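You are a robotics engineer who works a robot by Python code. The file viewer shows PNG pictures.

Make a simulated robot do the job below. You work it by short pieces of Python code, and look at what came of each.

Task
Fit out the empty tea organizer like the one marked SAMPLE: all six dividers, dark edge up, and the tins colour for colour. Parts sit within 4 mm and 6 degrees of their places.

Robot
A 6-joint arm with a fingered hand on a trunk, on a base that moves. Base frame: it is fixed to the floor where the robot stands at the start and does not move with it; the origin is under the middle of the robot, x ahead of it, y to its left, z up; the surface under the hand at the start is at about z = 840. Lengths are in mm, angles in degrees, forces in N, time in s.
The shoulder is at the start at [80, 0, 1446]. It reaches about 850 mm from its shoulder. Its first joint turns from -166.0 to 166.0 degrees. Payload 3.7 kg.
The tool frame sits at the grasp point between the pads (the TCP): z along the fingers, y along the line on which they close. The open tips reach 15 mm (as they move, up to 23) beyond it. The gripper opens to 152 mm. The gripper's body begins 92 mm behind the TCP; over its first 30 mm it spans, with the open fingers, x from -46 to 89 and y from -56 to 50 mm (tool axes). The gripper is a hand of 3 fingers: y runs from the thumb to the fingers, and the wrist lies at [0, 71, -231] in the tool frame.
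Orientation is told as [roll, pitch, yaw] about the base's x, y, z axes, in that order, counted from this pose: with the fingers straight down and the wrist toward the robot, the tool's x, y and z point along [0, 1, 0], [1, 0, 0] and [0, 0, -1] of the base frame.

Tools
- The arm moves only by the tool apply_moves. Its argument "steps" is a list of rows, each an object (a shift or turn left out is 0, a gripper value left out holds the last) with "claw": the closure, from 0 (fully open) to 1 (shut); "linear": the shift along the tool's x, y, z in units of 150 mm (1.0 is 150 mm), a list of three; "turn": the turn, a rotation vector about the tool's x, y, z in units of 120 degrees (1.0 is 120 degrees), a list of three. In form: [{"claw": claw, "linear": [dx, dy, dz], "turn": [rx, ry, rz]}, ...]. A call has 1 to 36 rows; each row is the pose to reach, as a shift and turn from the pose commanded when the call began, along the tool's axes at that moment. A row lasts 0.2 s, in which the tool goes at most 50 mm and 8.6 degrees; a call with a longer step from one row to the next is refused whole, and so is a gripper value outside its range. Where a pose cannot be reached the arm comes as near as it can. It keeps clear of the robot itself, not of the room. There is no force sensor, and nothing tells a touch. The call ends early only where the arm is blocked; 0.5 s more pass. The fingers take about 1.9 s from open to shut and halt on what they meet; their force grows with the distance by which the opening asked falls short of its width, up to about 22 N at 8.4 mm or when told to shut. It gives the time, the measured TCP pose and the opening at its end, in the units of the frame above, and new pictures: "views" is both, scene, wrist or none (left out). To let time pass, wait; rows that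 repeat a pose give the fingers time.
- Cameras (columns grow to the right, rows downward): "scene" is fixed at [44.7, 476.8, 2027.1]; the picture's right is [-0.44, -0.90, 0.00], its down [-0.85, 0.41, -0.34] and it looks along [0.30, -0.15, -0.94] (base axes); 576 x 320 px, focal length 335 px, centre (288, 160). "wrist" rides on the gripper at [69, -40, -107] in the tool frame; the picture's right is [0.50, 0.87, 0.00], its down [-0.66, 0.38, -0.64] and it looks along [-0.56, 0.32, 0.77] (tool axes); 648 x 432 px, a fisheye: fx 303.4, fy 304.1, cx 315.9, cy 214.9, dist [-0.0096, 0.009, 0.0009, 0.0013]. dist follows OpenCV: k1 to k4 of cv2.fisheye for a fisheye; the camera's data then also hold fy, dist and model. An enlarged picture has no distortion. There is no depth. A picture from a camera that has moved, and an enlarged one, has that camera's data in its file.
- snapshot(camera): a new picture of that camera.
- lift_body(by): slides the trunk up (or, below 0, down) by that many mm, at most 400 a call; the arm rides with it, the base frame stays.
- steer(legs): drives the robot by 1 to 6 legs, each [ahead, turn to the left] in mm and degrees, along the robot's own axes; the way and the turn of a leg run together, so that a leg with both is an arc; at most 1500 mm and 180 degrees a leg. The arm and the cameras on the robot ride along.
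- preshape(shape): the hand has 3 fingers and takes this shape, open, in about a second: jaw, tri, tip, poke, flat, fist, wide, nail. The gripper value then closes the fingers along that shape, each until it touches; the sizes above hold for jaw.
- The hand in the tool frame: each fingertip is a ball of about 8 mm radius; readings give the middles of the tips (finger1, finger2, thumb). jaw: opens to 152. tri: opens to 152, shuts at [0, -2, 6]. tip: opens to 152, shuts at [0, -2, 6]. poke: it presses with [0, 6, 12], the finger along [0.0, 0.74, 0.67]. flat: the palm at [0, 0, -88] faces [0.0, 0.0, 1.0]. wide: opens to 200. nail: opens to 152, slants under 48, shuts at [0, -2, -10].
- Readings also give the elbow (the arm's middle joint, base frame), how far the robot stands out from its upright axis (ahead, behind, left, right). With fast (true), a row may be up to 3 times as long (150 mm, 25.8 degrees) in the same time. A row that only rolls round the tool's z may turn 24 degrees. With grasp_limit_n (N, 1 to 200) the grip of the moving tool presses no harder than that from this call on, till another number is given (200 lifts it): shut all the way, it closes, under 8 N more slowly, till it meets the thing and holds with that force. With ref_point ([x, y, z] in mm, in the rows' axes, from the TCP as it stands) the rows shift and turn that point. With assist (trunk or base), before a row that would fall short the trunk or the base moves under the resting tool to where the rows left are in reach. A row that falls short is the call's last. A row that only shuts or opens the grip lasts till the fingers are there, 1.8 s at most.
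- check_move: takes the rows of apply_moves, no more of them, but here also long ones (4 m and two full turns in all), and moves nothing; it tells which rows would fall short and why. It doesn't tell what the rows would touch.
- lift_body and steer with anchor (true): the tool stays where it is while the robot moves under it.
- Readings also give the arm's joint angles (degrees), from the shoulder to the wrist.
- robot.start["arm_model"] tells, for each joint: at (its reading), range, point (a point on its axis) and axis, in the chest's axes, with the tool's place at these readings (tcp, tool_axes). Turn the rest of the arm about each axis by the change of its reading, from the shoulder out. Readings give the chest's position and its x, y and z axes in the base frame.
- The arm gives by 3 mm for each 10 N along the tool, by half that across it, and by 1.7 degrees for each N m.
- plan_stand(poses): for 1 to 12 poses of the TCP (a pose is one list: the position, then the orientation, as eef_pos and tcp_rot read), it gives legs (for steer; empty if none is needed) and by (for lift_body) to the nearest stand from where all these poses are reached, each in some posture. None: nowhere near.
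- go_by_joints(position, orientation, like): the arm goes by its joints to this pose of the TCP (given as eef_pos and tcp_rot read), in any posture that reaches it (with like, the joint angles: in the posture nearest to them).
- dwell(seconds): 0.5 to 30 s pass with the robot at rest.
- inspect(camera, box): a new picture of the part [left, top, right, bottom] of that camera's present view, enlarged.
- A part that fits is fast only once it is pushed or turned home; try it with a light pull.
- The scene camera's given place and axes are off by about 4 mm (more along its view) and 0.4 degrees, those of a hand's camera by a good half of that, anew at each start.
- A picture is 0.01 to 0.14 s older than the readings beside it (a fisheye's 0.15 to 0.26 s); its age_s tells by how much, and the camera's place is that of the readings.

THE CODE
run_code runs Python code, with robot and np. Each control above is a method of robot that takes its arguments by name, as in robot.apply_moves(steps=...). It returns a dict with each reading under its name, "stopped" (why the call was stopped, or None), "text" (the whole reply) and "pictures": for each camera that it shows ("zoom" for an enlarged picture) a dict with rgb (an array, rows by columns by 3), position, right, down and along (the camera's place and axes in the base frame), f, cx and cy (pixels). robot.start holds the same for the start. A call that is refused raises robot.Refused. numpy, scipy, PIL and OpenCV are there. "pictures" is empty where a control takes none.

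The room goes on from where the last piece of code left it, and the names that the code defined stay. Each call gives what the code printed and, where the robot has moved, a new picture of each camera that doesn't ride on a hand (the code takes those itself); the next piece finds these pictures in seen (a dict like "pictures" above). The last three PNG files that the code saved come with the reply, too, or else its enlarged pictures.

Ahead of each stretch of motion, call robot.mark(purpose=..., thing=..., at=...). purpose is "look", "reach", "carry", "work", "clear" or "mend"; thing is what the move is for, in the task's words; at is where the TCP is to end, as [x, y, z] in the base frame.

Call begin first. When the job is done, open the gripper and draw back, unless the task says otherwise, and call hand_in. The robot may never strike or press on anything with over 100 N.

Request:
begin()

```text
The code runs in /workdir/runs/start0.
clock: 0.0
eef_pos: [535.3, -61.8, 923.6]
tcp_rot: [0.0, 0.0, 0.0]
gripper_width: 152.0
shape: jaw
fingertips: [[72.9, 41.7, 6.6], [-72.7, 42.0, 6.6], [-0.5, -83.9, 5.5]]
joint angles: [6.7, 49.9, 0.0, 25.5, -4.8, -115.2, -7.2]
elbow: [362.7, -33.7, 1254.8]
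trunk travel left (down, up): [-806.0, 34.0]
robot x, y, heading: [4.2, 2.4, 0.1]
stands out: [659.0, 268.0, 304.0, 304.0]
chest position: [0.8, -0.1, 1446.9]
chest axes: [[1.0, 0.0, 0.0], [0.0, 1.0, 0.0], [0.0, 0.0, 1.0]]
at 0 s; pictures: scene
```

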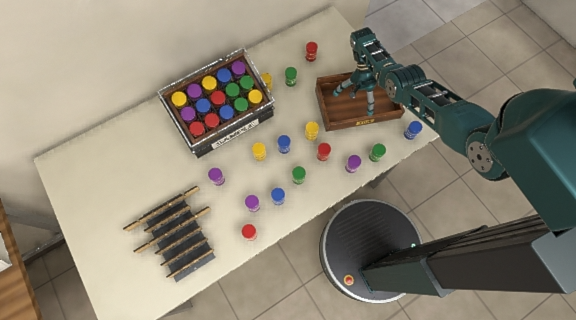

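```python
import json
print({k:v for k,v in robot.start.items() if k not in ('pictures',)})
p=robot.start['pictures']['scene']
print({k:v for k,v in p.items() if k!='rgb'})
r=robot.inspect(camera='scene', box=[150,40,290,165])
print({k:v for k,v in r['pictures']['zoom'].items() if k!='rgb'}, r['pictures']['zoom']['rgb'].shape)
r=robot.inspect(camera='scene', box=[110,170,230,290])
r=robot.inspect(camera='scene', box=[300,40,430,150])
```

```text
{'stopped': None, 'text': 'clock: 0.0\neef_pos: [535.3, -61.8, 923.6]\ntcp_rot: [0.0, 0.0, 0.0]\ngripper_width: 152.0\nshape: jaw\nfingertips: [[72.9, 41.7, 6.6], [-72.7, 42.0, 6.6], [-0.5, -83.9, 5.5]]\njoint angles: [6.7, 49.9, 0.0, 25.5, -4.8, -115.2, -7.2]\nelbow: [362.7, -33.7, 1254.8]\ntrunk travel left (down, up): [-806.0, 34.0]\nrobot x, y, heading: [4.2, 2.4, 0.1]\nstands out: [659.0, 268.0, 304.0, 304.0]\nchest position: [0.8, -0.1, 1446.9]\nchest axes: [[1.0, 0.0, 0.0], [0.0, 1.0, 0.0], [0.0, 0.0, 1.0]]', 'clock': 0.0, 'eef_pos': [535.3, -61.8, 923.6], 'tcp_rot': [0.0, 0.0, 0.0], 'gripper_width': 152.0, 'shape': 'jaw', 'fingertips': [[72.9, 41.7, 6.6], [-72.7, 42.0, 6.6], [-0.5, -83.9, 5.5]], 'joint angles': [6.7, 49.9, 0.0, 25.5, -4.8, -115.2, -7.2], 'elbow': [362.7, -33.7, 1254.8], 'trunk travel left (down, up)': [-806.0, 34.0], 'robot x, y, heading': [4.2, 2.4, 0.1], 'stands out': [659.0, 268.0, 304.0, 304.0], 'chest position': [0.8, -0.1, 1446.9], 'chest axes': [[1.0, 0.0, 0.0], [0.0, 1.0, 0.0], [0.0, 0.0, 1.0]], 'arm_model': {'at': [6.73, 49.94, 0.0, 25.49, -4.78, -115.17, -7.2], 'range': [[-164.0, 164.0], [-66.0, 124.0], [0.0, 0.0], [2.0, 147.0], [-164.0, 164.0], [-115.0, 55.0], [-172.0, 172.0]], 'point': [[79.9, 0.0, 98.3], [79.9, 0.0, 0.1], [157.8, -9.2, -65.8], [361.8, -33.2, -192.7], [433.5, -41.7, -247.7],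 [604.6, -61.9, -292.5], [559.6, -61.9, -346.1]], 'axis': [[0.0, 0.0, -1.0], [-0.1172, -0.9931, 0.0], [0.0, 0.0, 0.0], [-0.1172, -0.9931, 0.0], [0.9612, -0.1135, -0.2514], [-0.096, -0.9921, 0.0806], [-0.6428, 0.0, -0.7661]], 'slides': [False, False, False, False, False, False, False], 'tcp': [533.9, -61.9, -523.0], 'tool_axes': [[0.0, 1.0, 0.0], [1.0, 0.0, 0.0], [0.0, 0.0, -1.0]]}}
{'position': array([  44.7,  476.8, 2027.1]), 'right': array([-0.4404, -0.8978,  0.    ]), 'down': array([-0.8456,  0.4147, -0.3361]), 'along': array([ 0.3018, -0.148 , -0.9418]), 'f': 334.9, 'cx': 288.0, 'cy': 160.0, 'age_s': 0.047}
{'position': array([  44.7,  476.8, 2027.1]), 'right': array([-0.4404, -0.8978,  0.    ]), 'down': array([-0.8456,  0.4147, -0.3361]), 'along': array([ 0.3018, -0.148 , -0.9418]), 'f': 857.4, 'cx': 462.1, 'cy': 307.2, 'age_s': 0.047} (320, 576, 3)
at 0 s; pictures: 002_zoom.png, 003_zoom.png, 004_zoom.png
```

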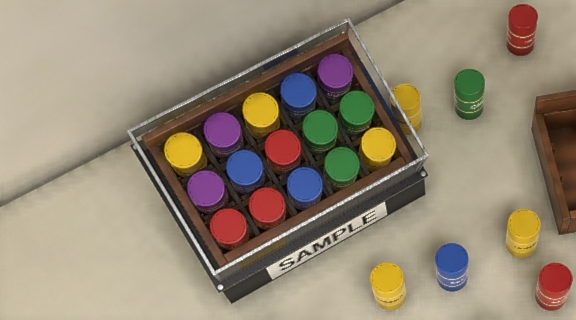

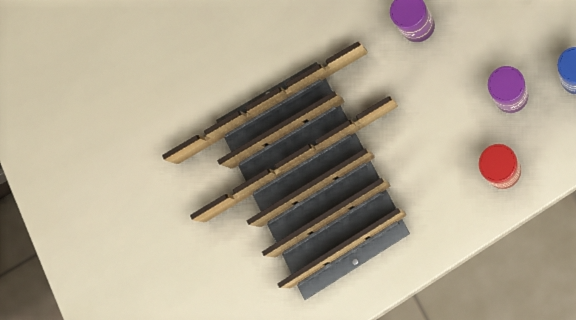

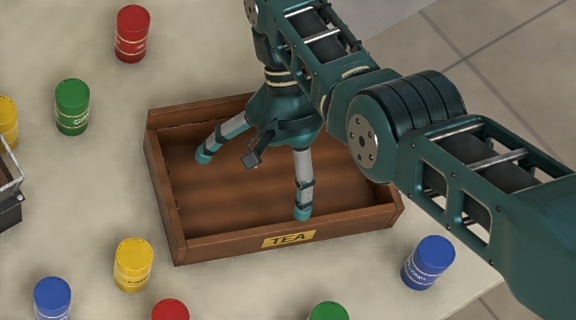

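```python
from PIL import Image
import cv2
def save(p,name,s=1):
    im=Image.fromarray(p['rgb'].astype(np.uint8))
    if s!=1: im=im.resize((int(im.width*s),int(im.height*s)),Image.BICUBIC)
    im.save(name)
def zoom(cam,box):
    return robot.inspect(camera=cam,box=list(box))['pictures']['zoom']
z1=zoom('scene',[118,180,214,234]); save(z1,'a.png',2)
z2=zoom('scene',[125,228,221,282]); save(z2,'b.png',2)
w=robot.snapshot(camera='wrist')['pictures']['wrist']; save(w,'c.png',2)
print({k:v for k,v in w.items() if k!='rgb'})
```

```text
{'position': array([ 495.6,    7.5, 1029.3]), 'right': array([ 0.8653,  0.5012, -0.0021]), 'down': array([ 0.3851, -0.6622,  0.6428]), 'along': array([ 0.3208, -0.557 , -0.7661]), 'f': 303.4, 'cx': 315.9, 'cy': 214.9, 'fy': 304.1, 'dist': array([-0.0096,  0.009 ,  0.0009,  0.0013]), 'model': 'fisheye', 'age_s': 0.161}
at 0 s; pictures: a.png, b.png, c.png
```

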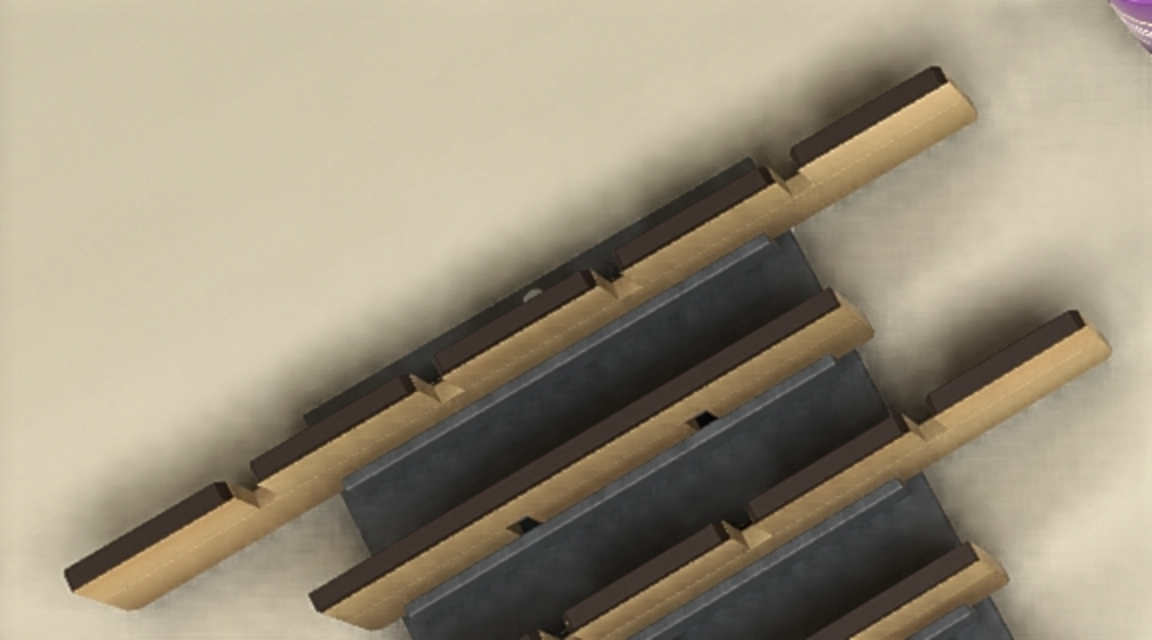

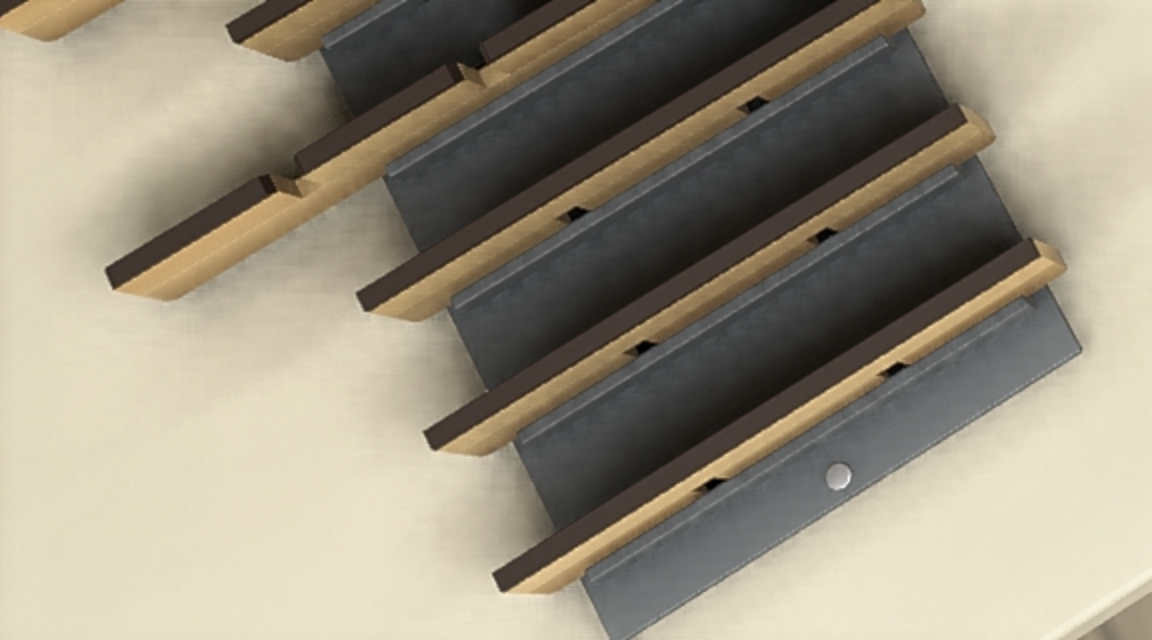

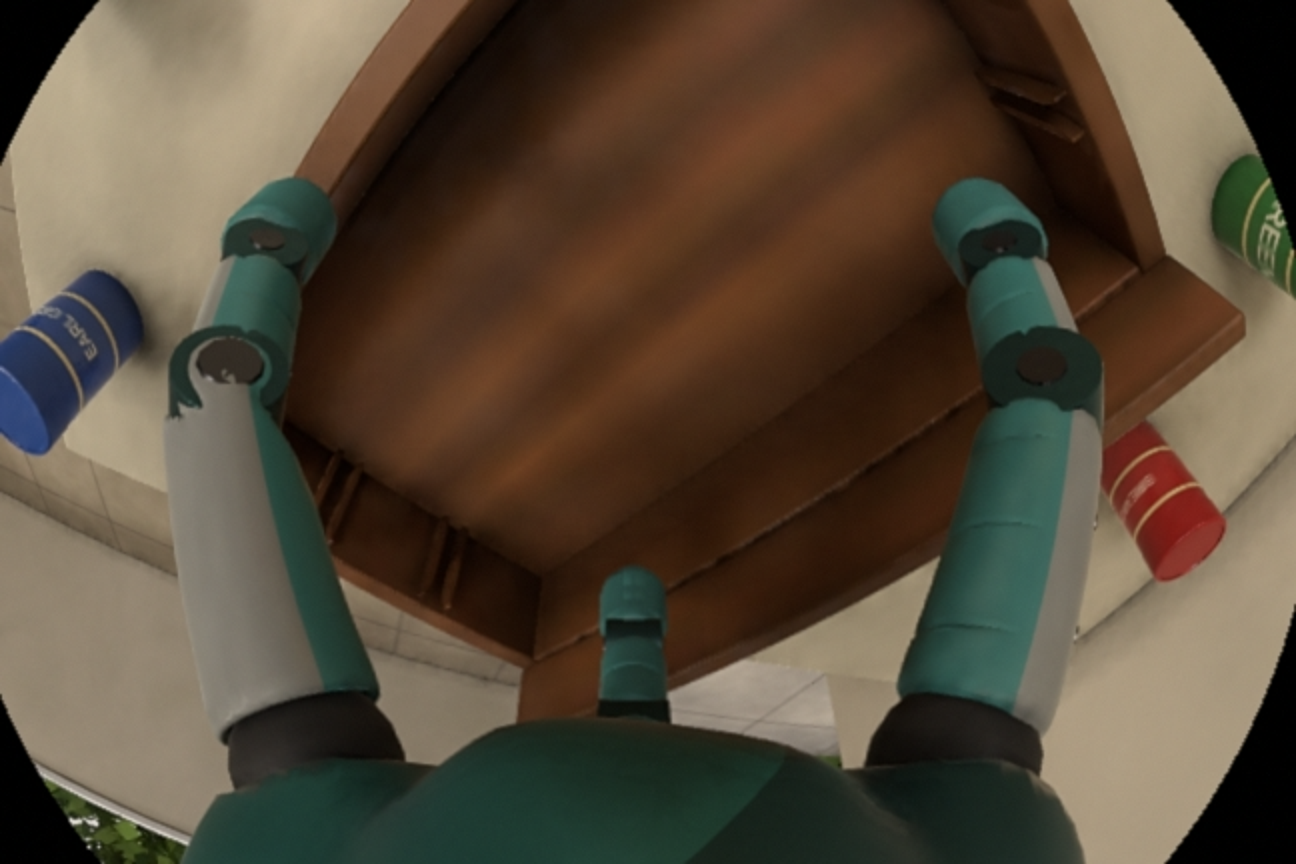

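```python
z3=zoom('scene',[155,45,285,160]); save(z3,'a.png',2.4)
z4=zoom('scene',[310,70,410,135]); save(z4,'b.png',2.4)
z5=zoom('scene',[160,85,240,160]); save(z5,'c.png',2.4)
```

```text
at 0 s; pictures: a.png, b.png, c.png
```

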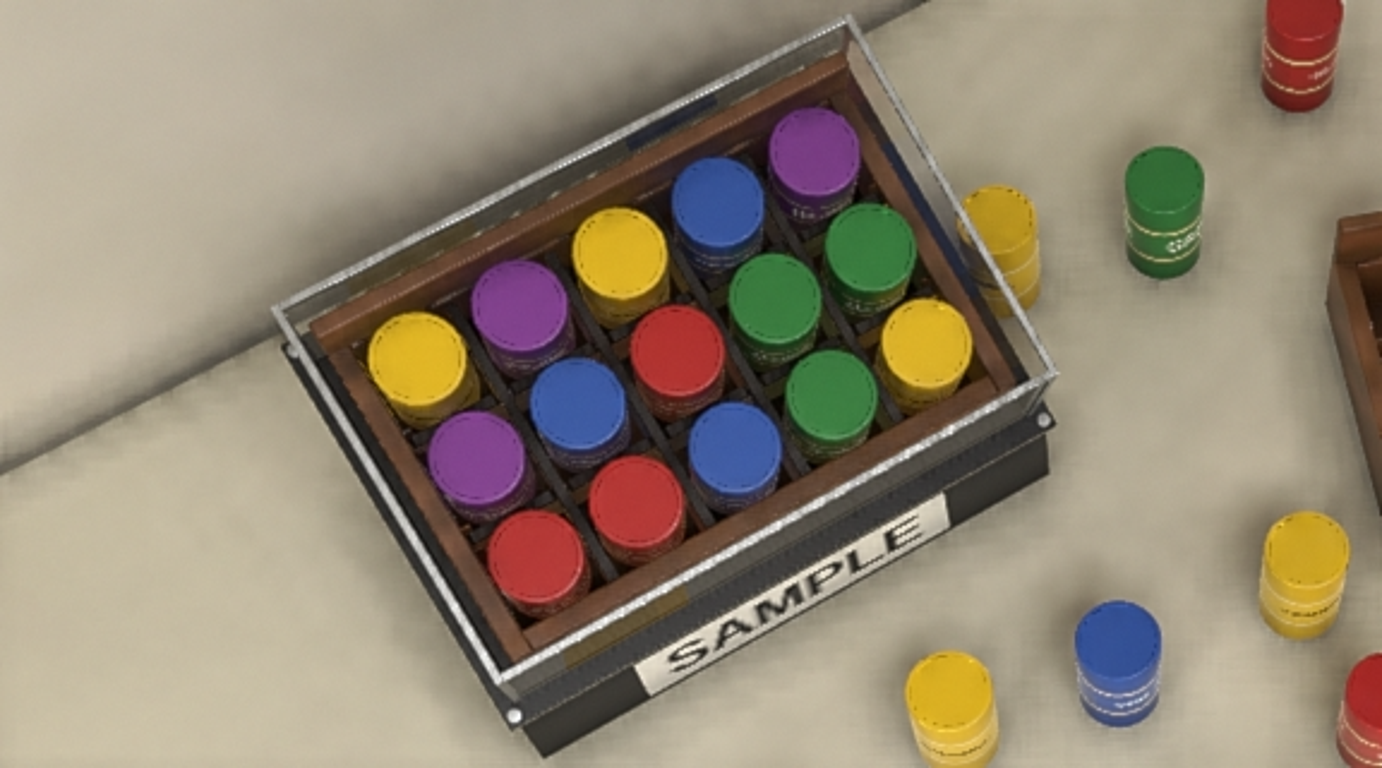

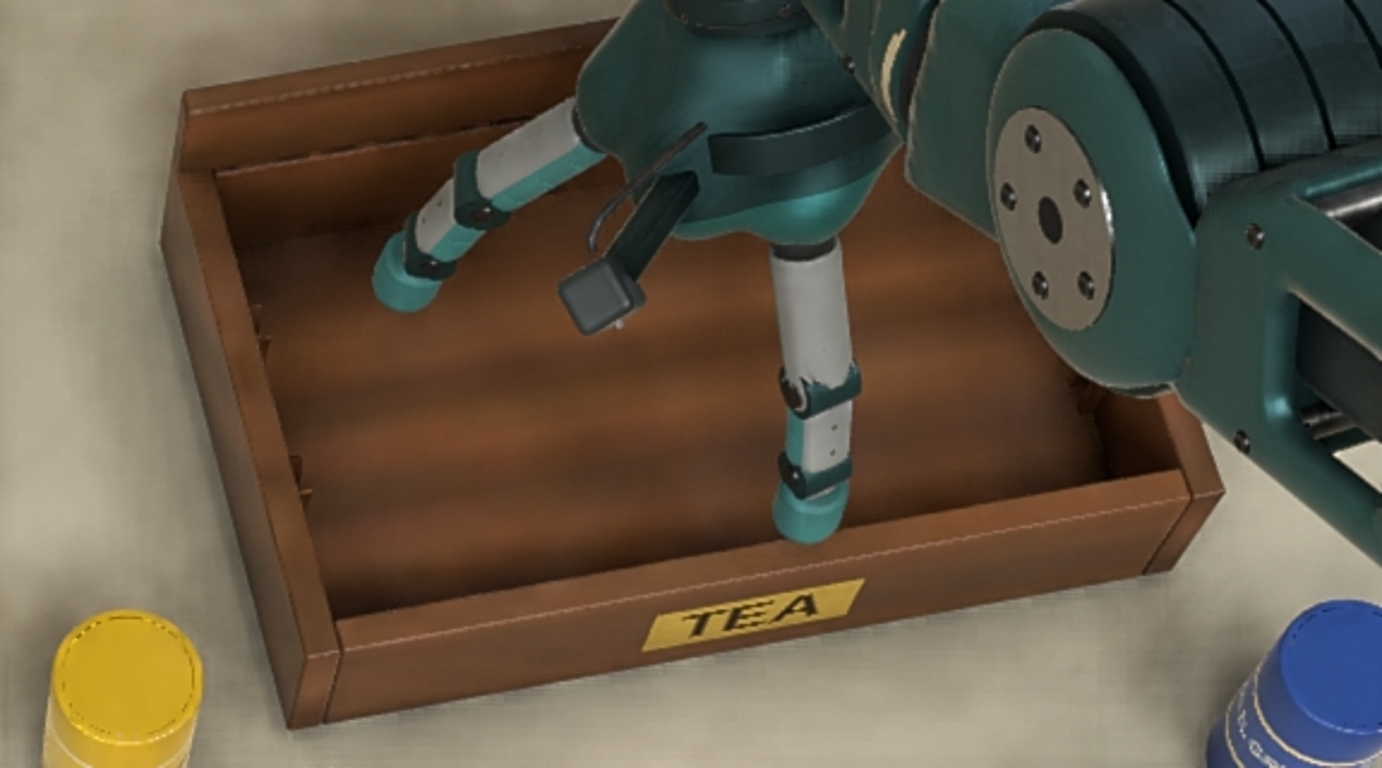

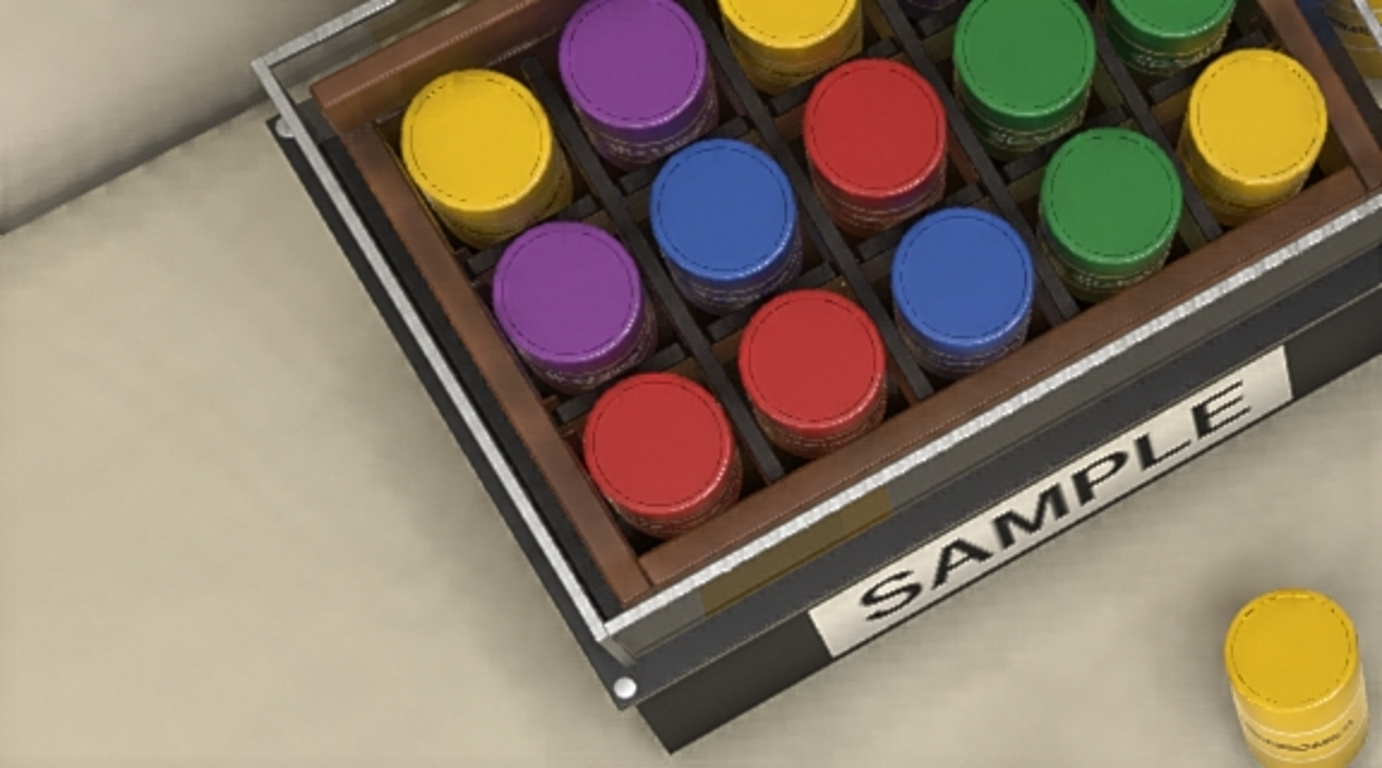

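```python
from scipy.spatial.transform import Rotation as Rot
from scipy.optimize import least_squares
def ray(p,u,v):
    if p.get('model')=='fisheye':
        K=np.array([[p['f'],0,p['cx']],[0,p['fy'],p['cy']],[0,0,1.]])
        xd=(u-p['cx'])/p['f']; yd=(v-p['cy'])/p['fy']; rd=np.hypot(xd,yd); th=rd; k=p['dist']
        for _ in range(20):
            th=rd/(1+k[0]*th**2+k[1]*th**4+k[2]*th**6+k[3]*th**8)
        s=np.sin(th)/max(rd,1e-9); d=np.array([xd*s,yd*s,np.cos(th)])
    else:
        d=np.array([(u-p['cx'])/p['f'],(v-p['cy'])/p.get('fy',p['f']),1.])
    d=d[0]*p['right']+d[1]*p['down']+d[2]*p['along']
    return np.array(p['position'],float),d/np.linalg.norm(d)
def proj(p,X):
    X=np.atleast_2d(np.array(X,float))-p['position']
    c=np.stack([X@p['right'],X@p['down'],X@p['along']],1)
    if p.get('model')=='fisheye':
        r=np.hypot(c[:,0],c[:,1]); th=np.arctan2(r,c[:,2]); k=p['dist']
        td=th*(1+k[0]*th**2+k[1]*th**4+k[2]*th**6+k[3]*th**8)
        return np.stack([p['cx']+p['f']*td*c[:,0]/r,p['cy']+p['fy']*td*c[:,1]/r],1)
    return np.stack([p['cx']+p['f']*c[:,0]/c[:,2],p['cy']+p.get('fy',p['f'])*c[:,1]/c[:,2]],1)
def atz(p,u,v,z):
    o,d=ray(p,u,v); return o+d*(z-o[2])/d[2]
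def tri(rays):
    A=np.zeros((3,3));b=np.zeros(3)
    for o,d in rays:
        M=np.eye(3)-np.outer(d,d);A+=M;b+=M@o
    X=np.linalg.solve(A,b)
    return X,[float(np.linalg.norm(np.cross(X-o,d))) for o,d in rays]
np.set_printoptions(precision=1,suppress=True,linewidth=160)
w0=w
# box corners
def px(u,v,s): return ((u+0.5)/s-0.5,(v+0.5)/s-0.5)
print('back-left top of side wall inner', tri([ray(z4,*px(215,172,2.4)),ray(w0,*px(1143,273,2))]))
print('back-left top outer', tri([ray(z4,*px(183,91,2.4)),ray(w0,*px(1245,335,2))]))
for z in (830,835,840):
    print(z,atz(z4,*px(289,728,2.4),z),atz(z4,*px(1172,570,2.4),z),atz(z4,*px(161,243,2.4),z))
for z in (870,875,880,885):
    print(z,atz(z4,*px(306,658,2.4),z),atz(z4,*px(1223,491,2.4),z),atz(z4,*px(179,170,2.4),z))
# fingers
T0=np.array([535.3,-61.8,923.6]); R0=np.array([[0,1,0],[1,0,0],[0,0,-1.]]).T
tips=np.array(robot.start['fingertips'])@R0.T+T0
print(tips); print(proj(z4,tips)*2.4+0.7); print(proj(w0,tips)*2+0.5)
za=zoom('wrist',[440,0,620,130]); save(za,'a.png',2)
zb=zoom('wrist',[130,200,310,340]); save(zb,'b.png',2)
print({k:v for k,v in za.items() if k!='rgb'},za['rgb'].shape)
```

```text
back-left top of side wall inner (array([638.7,  45.2, 900.3]), [8.578531590277494, 8.578531590277631])
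back-left top outer (array([650.6,  53.3, 934. ]), [7.4807013563774944, 7.480701356377667])
830 [469.1 103.4 830. ] [ 389.6 -190.7  830. ] [651.   55.9 830. ]
835 [467.3 105.  835. ] [ 388.2 -187.9  835. ] [648.5  57.6 835. ]
840 [465.6 106.5 840. ] [ 386.7 -185.1  840. ] [645.9  59.4 840. ]
870 [474.3  99.3 870. ] [ 395.1 -199.   870. ] [653.1  51.3 870. ]
875 [472.4 100.9 875. ] [ 393.6 -196.   875. ] [650.5  53.2 875. ]
880 [470.6 102.5 880. ] [ 392.1 -193.1  880. ] [647.8  55.  880. ]
885 [468.7 104.1 885. ] [ 390.6 -190.2  885. ] [645.2  56.9 885. ]
[[ 577.    11.1  917. ]
 [ 577.3 -134.5  917. ]
 [ 451.4  -62.3  918.1]]
[[411.1 225.8]
 [800.1  54.7]
 [808.6 446.2]]
[[972.2 227.1]
 [631.6 595.5]
 [289.3 231.2]]
{'position': array([ 495.6,    7.5, 1029.3]), 'right': array([ 0.9,  0.5, -0. ]), 'down': array([ 0.4, -0.7,  0.6]), 'along': array([ 0.3, -0.6, -0.8]), 'f': 352.3, 'cx': -107.7, 'cy': 755.4, 'age_s': 0.161} (648, 648, 3)
at 0 s; pictures: a.png, b.png
```

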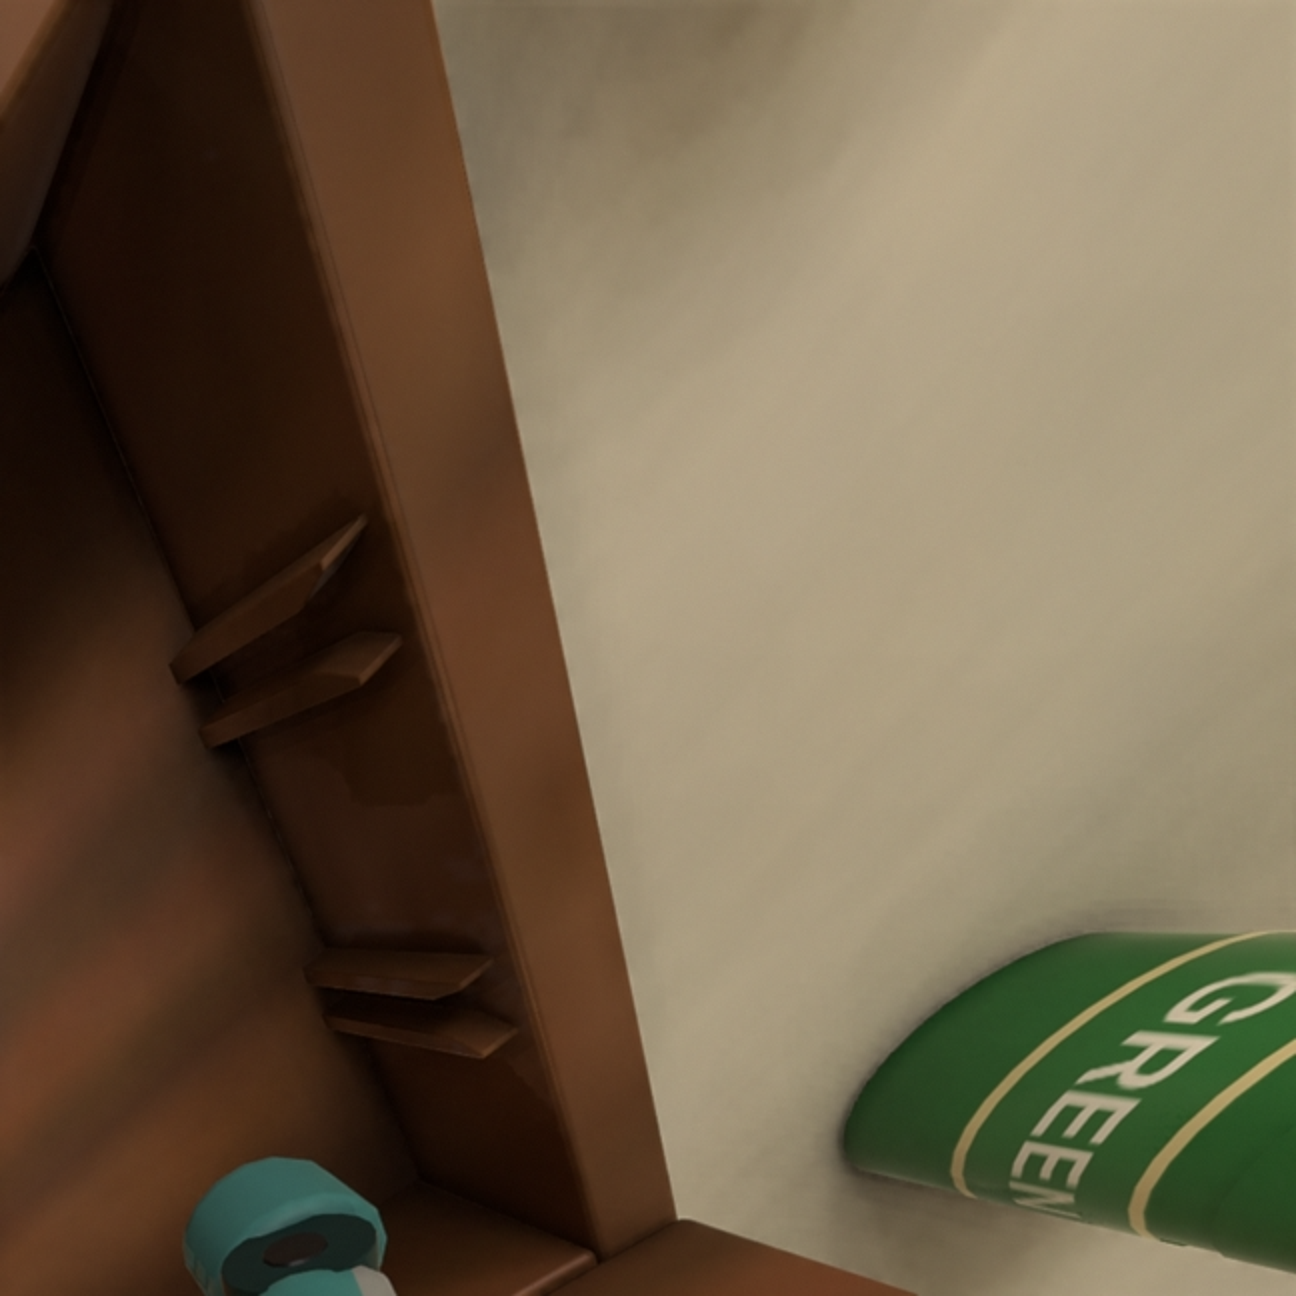

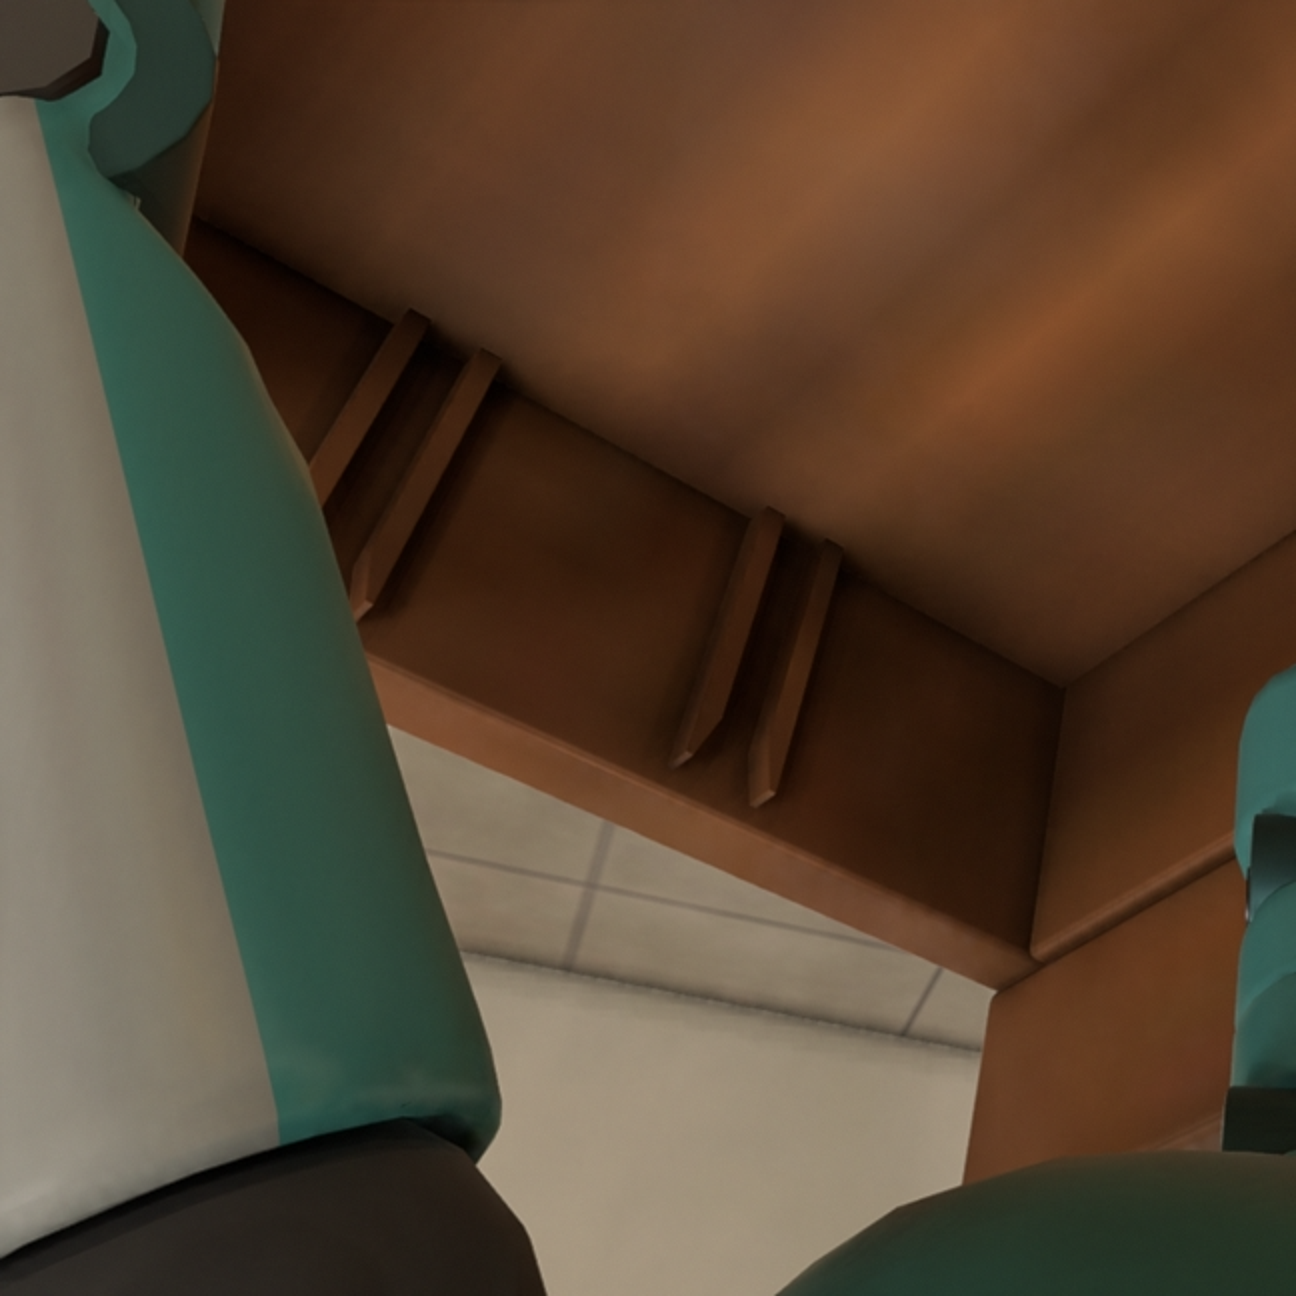

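```python
def corr(p,c):
    # c: rotvec(deg, camera axes) + shift (mm, camera axes)
    B=np.stack([p['right'],p['down'],p['along']],1)
    U,_,Vt=np.linalg.svd(B); B=U@Vt
    B2=B@Rot.from_rotvec(np.radians(c[:3])).as_matrix()
    q=dict(p); q['right'],q['down'],q['along']=B2.T; q['position']=p['position']+B@np.array(c[3:6]); return q
def boxpt(b,u,v,z):
    # u along length (+ = robot's left), v along depth (+ = back)
    a=np.radians(b[2]); return np.array([b[0]+v*np.cos(a)-u*np.sin(a), b[1]+v*np.sin(a)+u*np.cos(a), z])
def P(b,name):
    L,W,t,zt,zf,zh=b[3:9]
    su={'L':1,'R':-1}[name[1]]; sv={'B':1,'F':-1}[name[0]]
    k=name[2:]
    if k=='it': return boxpt(b,su*L/2,sv*W/2,zh)
    if k=='if': return boxpt(b,su*L/2,sv*W/2,zf)
    if k=='ot': return boxpt(b,su*(L/2+t),sv*(W/2+t),zh)
    if k=='ob': return boxpt(b,su*(L/2+t),sv*(W/2+t),zt)
    if k=='mt': return boxpt(b,su*(L/2+t),sv*(W/2),zh)
obs=[('w',za,2,'BLit',598,1260),('w',za,2,'BLmt',678,1220),('w',za,2,'BLif',418,1182),('w',za,2,'FLif',35,250),
('w',zb,2,'BRif',1065,686),('w',zb,2,'BRit',1035,958),('w',zb,2,'BRmt',995,992),
('s',z4,2.4,'BLit',215,172),('s',z4,2.4,'BLmt',179,170),('s',z4,2.4,'FLit',335,622),('s',z4,2.4,'FLot',306,658),('s',z4,2.4,'FRit',1180,470),('s',z4,2.4,'FRot',1223,491),
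('s',z4,2.4,'FLob',289,728),('s',z4,2.4,'FRob',1172,570),('s',z4,2.4,'BLob',161,243),('s',z4,2.4,'BLif',233,250)]
def res(x):
    b=x[:9]; cs=x[9:15]; cw=x[15:21]; r=[]
    for c,p,s,n,u,v in obs:
        q=corr(p,cs if c=='s' else cw)
        r+=list((proj(q,P(b,n))[0]-px(u,v,s))/(1.2 if c=='s' else 2))
    q=corr(z4,cs)
    r+=list((proj(q,tips[0])[0]-px(406,278,2.4))/3)+list((proj(q,tips[2])[0]-px(810,508,2.4))/3)
    r+=list(cs/np.array([.4,.4,.4,4,4,6]))+list(cw/np.array([.2,.2,.2,2,2,3]))
    return np.array(r)
x0=np.r_[530,-40,-15,285,170,10,835,840,880,np.zeros(12)]
s=least_squares(res,x0); np.set_printoptions(precision=2); print(s.x); print(s.fun)
print(np.sqrt(np.diag(np.linalg.inv(s.jac.T@s.jac))))
bx=s.x[:9]; cs=s.x[9:15]; cw=s.x[15:21]
zt1=zoom('scene',[200,120,330,245]); save(zt1,'a.png',2.4)
zt2=zoom('scene',[300,110,430,185]); save(zt2,'b.png',2.4)
zt3=zoom('scene',[245,35,345,95]); save(zt3,'c.png',2.4)
```

```text
[534.88 -72.78 -14.81 279.23 167.69  11.76 841.06 848.39 897.11   0.53  -0.24  -0.28   5.07  -4.39  -2.67   0.03  -0.06   0.19  -0.76  -0.42   0.1 ]
[-0.28  0.46 -0.25 -1.03  0.15  1.22  0.31 -0.2   1.96  0.18  0.15  0.61 -2.03 -0.89  1.71 -0.19  2.24  2.53  0.76 -1.95  1.29 -0.87 -0.28 -0.84  0.82  0.75
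  0.78  0.84 -0.4   1.19  1.44 -1.62 -8.84  0.07  1.1   0.5  -0.08 -0.7   1.32 -0.59 -0.71  1.27 -1.1  -0.45  0.14 -0.32  0.96 -0.38 -0.21  0.03]
[1.73 1.96 0.21 1.75 1.11 0.35 3.42 3.18 2.96 0.16 0.16 0.22 3.46 3.53 5.78 0.16 0.17 0.17 1.36 1.4  2.93]
at 0 s; pictures: a.png, b.png, c.png
```

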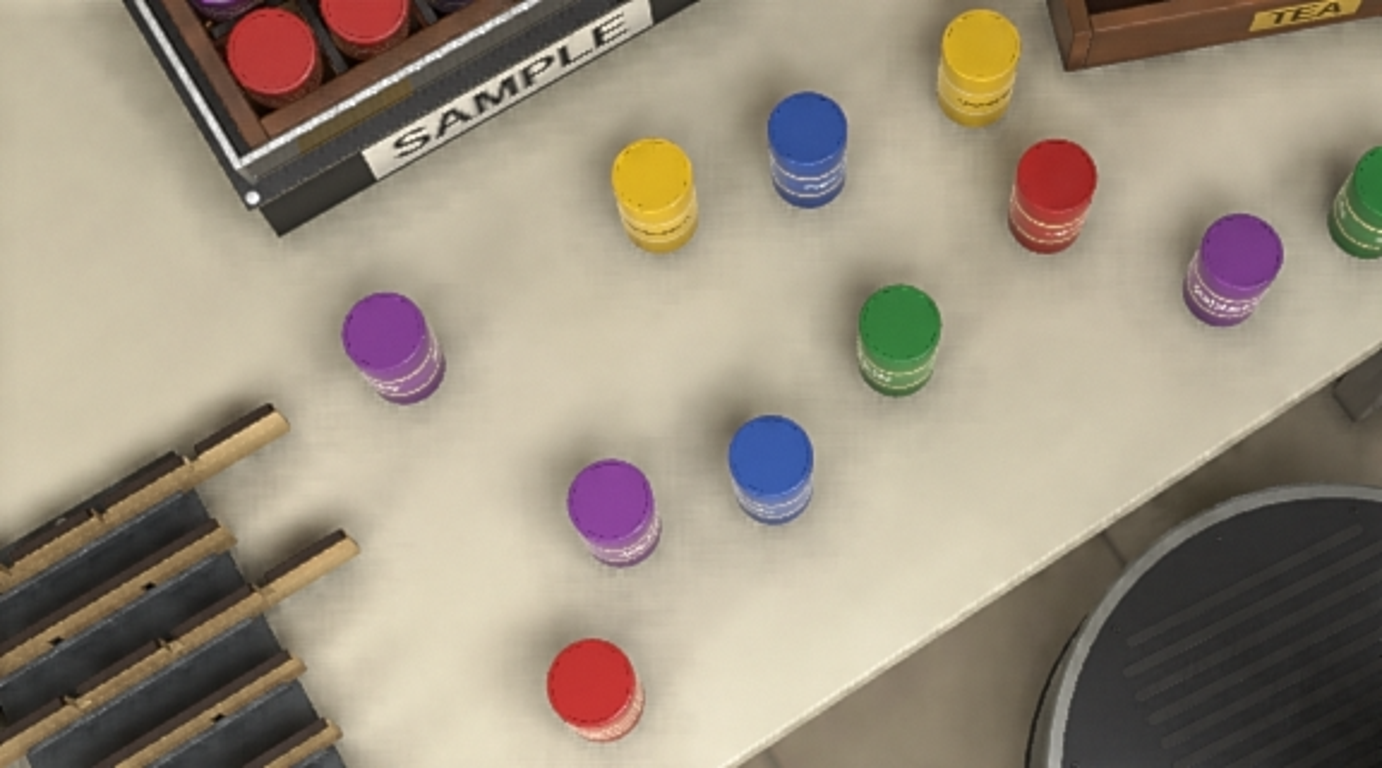

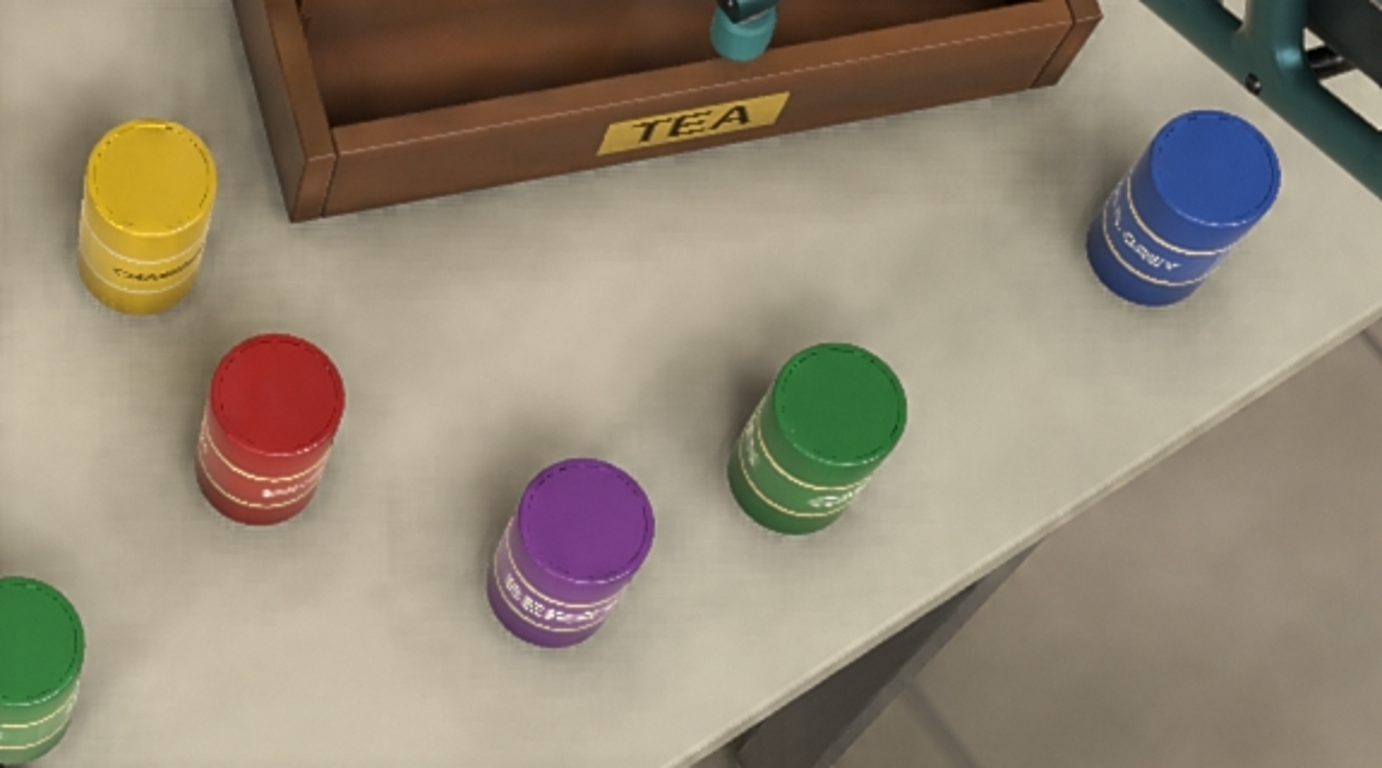

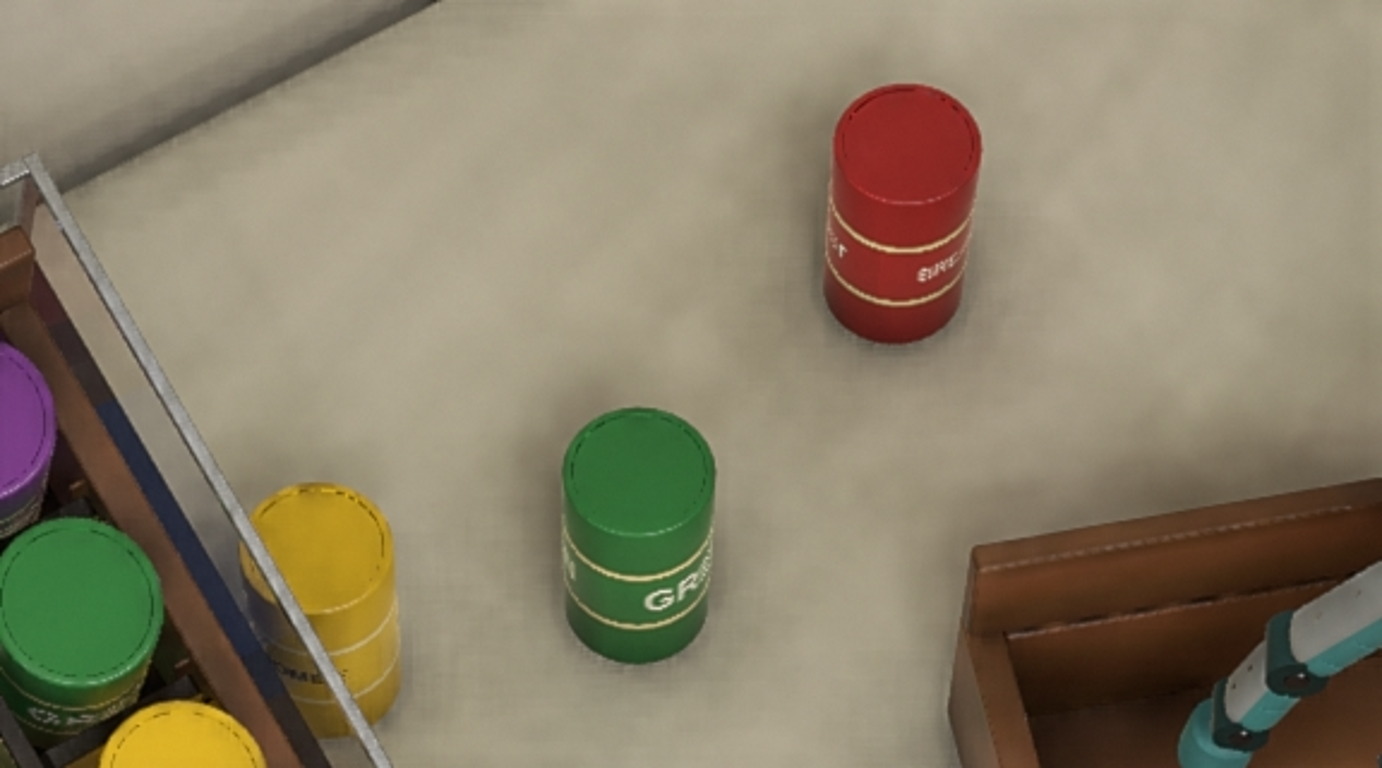

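```python
obs=obs[:-1]
s=least_squares(res,x0); print(s.x); print(s.fun)
bx=s.x[:9]; cs=s.x[9:15]; cw=s.x[15:21]
from scipy import ndimage as ndi
S0=robot.start['pictures']['scene']
tinpx={'R1':(311,51),'G1':(291,76),'Y1':(267,80),'Y2':(312,130),'B1':(284,143),'Y3':(259,151),'R2':(324,151),'G2':(377,152),'P1':(353,163),'G3':(299,174),'P2':(216,176),'B2':(278,196),'P3':(252,203),'R3':(249,232),'B3':(413,130)}
tz={}
for n,(u,v) in tinpx.items():
    tz[n]=zoom('scene',[u-48,v-27,u+48,v+27])
def colmask(rgb,c):
    hsv=cv2.cvtColor(rgb.astype(np.uint8),cv2.COLOR_RGB2HSV).astype(float); h=hsv[...,0]*2; s_=hsv[...,1]/255
    h0={'R':357,'G':133,'Y':46,'B':222,'P':287}[c]
    dh=np.abs((h-h0+180)%360-180)
    return (dh<({'R':12,'Y':10}.get(c,25)))&(s_>({'Y':0.55,'R':0.5}.get(c,0.4)))
def cyl_support(p,x,y,r,z0,z1,dirs):
    a=np.linspace(0,2*np.pi,120,endpoint=False)
    pts=np.concatenate([np.stack([x+r*np.cos(a),y+r*np.sin(a),np.full_like(a,z)],1) for z in (z0,z1)])
    return (proj(p,pts)@dirs.T).max(0)
ang=np.linspace(0,2*np.pi,48,endpoint=False); dirs=np.stack([np.cos(ang),np.sin(ang)],1)
def mask_support(p,c,uv):
    m=colmask(p['rgb'],c); m=ndi.binary_closing(m,iterations=3); m=ndi.binary_fill_holes(m); m=ndi.binary_opening(m,iterations=2)
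    lab,nl=ndi.label(m); 
    cen=np.array(ndi.center_of_mass(m,lab,range(1,nl+1)))[:,::-1]; sz=ndi.sum(m,lab,range(1,nl+1))
    k=np.argmin(np.linalg.norm(cen-uv,axis=1)+1e3*(sz<300))+1
    yy,xx=np.nonzero(lab==k); return (np.stack([xx,yy],1)@dirs.T).max(0)+0.3
tsup={}
for n,(u,v) in tinpx.items():
    q=corr(tz[n],cs); X=atz(corr(S0,cs),u,v,880)
    sup=mask_support(q,n[0],proj(q,X)[0]); tsup[n]=sup
    f=least_squares(lambda x:cyl_support(q,x[0],x[1],x[2],841,x[3],dirs)-sup,[X[0],X[1],21,915],loss='soft_l1')
    print(n,f.x,np.abs(f.fun).max())
q1=corr(z1,cs);q2=corr(z2,cs)
for z in (885,890,895):
    print(z)
    for nm,q,a,b,qb in [('L1',q1,(70,580),(940,74),q1),('S1',q1,(314,602),(835,296),q1),('L2',q2,(110,279),(1080,318),q1),('S2',q2,(361,302),None,None),('S3',q2,(429,440),(959,112),q2),('S4',q2,(498,581),(1034,247),q2)]:
        A=atz(q,*px(*a,2),z)
        if b is None: print(nm,A);continue
        B=atz(qb,*px(*b,2),z); print(nm,A,B,(A+B)/2,np.linalg.norm(A-B),np.degrees(np.arctan2(-(A-B)[0],(A-B)[1])))
print('table edge',atz(corr(zt1,cs),*px(722,768,2.4),841),atz(corr(zt2,cs),*px(1380,312,2.4),841))
```

```text
[535.25 -73.44 -14.62 282.   169.05  10.89 841.03 846.42 896.33   0.59   0.03  -0.32   0.26  -3.26  -0.21   0.04  -0.01   0.05  -0.7   -0.35   0.1 ]
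[ 0.52  0.18 -1.04 -0.4   0.11  0.71  0.01 -0.29  1.92 -0.31 -0.13  1.18 -1.32 -0.9  -0.78 -0.26  0.64  2.33 -0.69 -0.76  0.61 -0.67  0.54 -0.68  0.47  0.22
 -0.06  0.76 -0.74  0.34 -0.15 -1.41  0.73  0.51 -0.42 -0.6   1.47  0.09 -0.81  0.07 -0.82 -0.03  0.18 -0.04  0.27 -0.35 -0.17  0.03]
R1 [817.42  -8.45  22.37 913.64] 3.5167215076950242
G1 [744.26 122.14  21.82 914.19] 6.273740164906513
Y1 [764.4  219.89  20.82 912.47] 29.242976932347645
Y2 [493.57 156.84  23.13 912.85] 3.2240875037980175
B1 [489.69 274.45  22.16 914.78] 7.460135567159966
Y3 [502.99 369.6   22.99 913.27] 3.3243028890933033
R2 [398.77 155.71  22.36 914.68] 6.7687010999141535
G2 [317.76 -36.18  22.89 879.4 ] 8.995792414570133
P1 [324.11  60.79  23.96 854.34] 3.761074837944278
G3 [374.05 268.69  24.24 852.5 ] 1.8355865160372105
P2 [505.09 550.38  24.21 851.2 ] 1.88852227881398
B2 [336.57 372.78  24.81 833.55] 1.3097407780954313
P3 [352.13 469.47  24.64 845.04] 0.5729595434664816
R3 [259.56 521.6   24.78 849.66] 0.9697811659317495
B3 [ 329.6  -190.09   22.22  914.03] 6.111793286622742
885
L1 [444.09 898.24 885.  ] [476.85 622.71 885.  ] [460.47 760.48 885.  ] 277.4643190891806 6.780510100259331
S1 [407.86 837.57 885.  ] [426.94 673.92 885.  ] [417.4  755.75 885.  ] 164.7624314127416 6.650112613509773
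L2 [357.14 888.35 885.  ] [389.68 611.84 885.  ] [373.41 750.09 885.  ] 278.41478750959465 6.712130251030704
S2 [320.77 827.4  885.  ]
S3 [277.44 822.03 885.  ] [297.02 659.15 885.  ] [287.23 740.59 885.  ] 164.04693620077074 6.855508418188614
S4 [234.23 816.79 885.  ] [253.16 653.6  885.  ] [243.7  735.19 885.  ] 164.2835822744935 6.616406057736967
890
L1 [442.35 896.39 890.  ] [474.97 622.07 890.  ] [458.66 759.23 890.  ] 276.2509785125243 6.78051010025932
S1 [406.28 835.99 890.  ] [425.28 673.05 890.  ] [415.78 754.52 890.  ] 164.04193176724542 6.650112613509767
L2 [355.79 886.54 890.  ] [388.19 611.24 890.  ] [371.99 748.89 890.  ] 277.1972905718428 6.712130251030711
S2 [319.57 825.86 890.  ]
S3 [276.43 820.51 890.  ] [295.93 658.35 890.  ] [286.18 739.43 890.  ] 163.32956538775287 6.8555084181885535
S4 [233.42 815.29 890.  ] [252.26 652.82 890.  ] [242.84 734.05 890.  ] 163.56517661748373 6.6164060577369606
895
L1 [440.62 894.54 895.  ] [473.09 621.42 895.  ] [456.85 757.98 895.  ] 275.03763793586825 6.780510100259326
S1 [404.7 834.4 895. ] [423.62 672.18 895.  ] [414.16 753.29 895.  ] 163.32143212174927 6.65011261350976
L2 [354.43 884.74 895.  ] [386.69 610.65 895.  ] [370.56 747.69 895.  ] 275.9797936340909 6.712130251030693
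S2 [318.37 824.32 895.  ]
S3 [275.42 819.   895.  ] [294.83 657.55 895.  ] [285.13 738.27 895.  ] 162.61219457473464 6.855508418188568
S4 [232.6 813.8 895. ] [251.36 652.04 895.  ] [241.98 732.92 895.  ] 162.84677096047372 6.616406057736974
table edge [185.69 474.46 841.  ] [ 269.99 -255.23  841.  ]
at 0 s; pictures: 028_zoom.png, 029_zoom.png, 030_zoom.png
```

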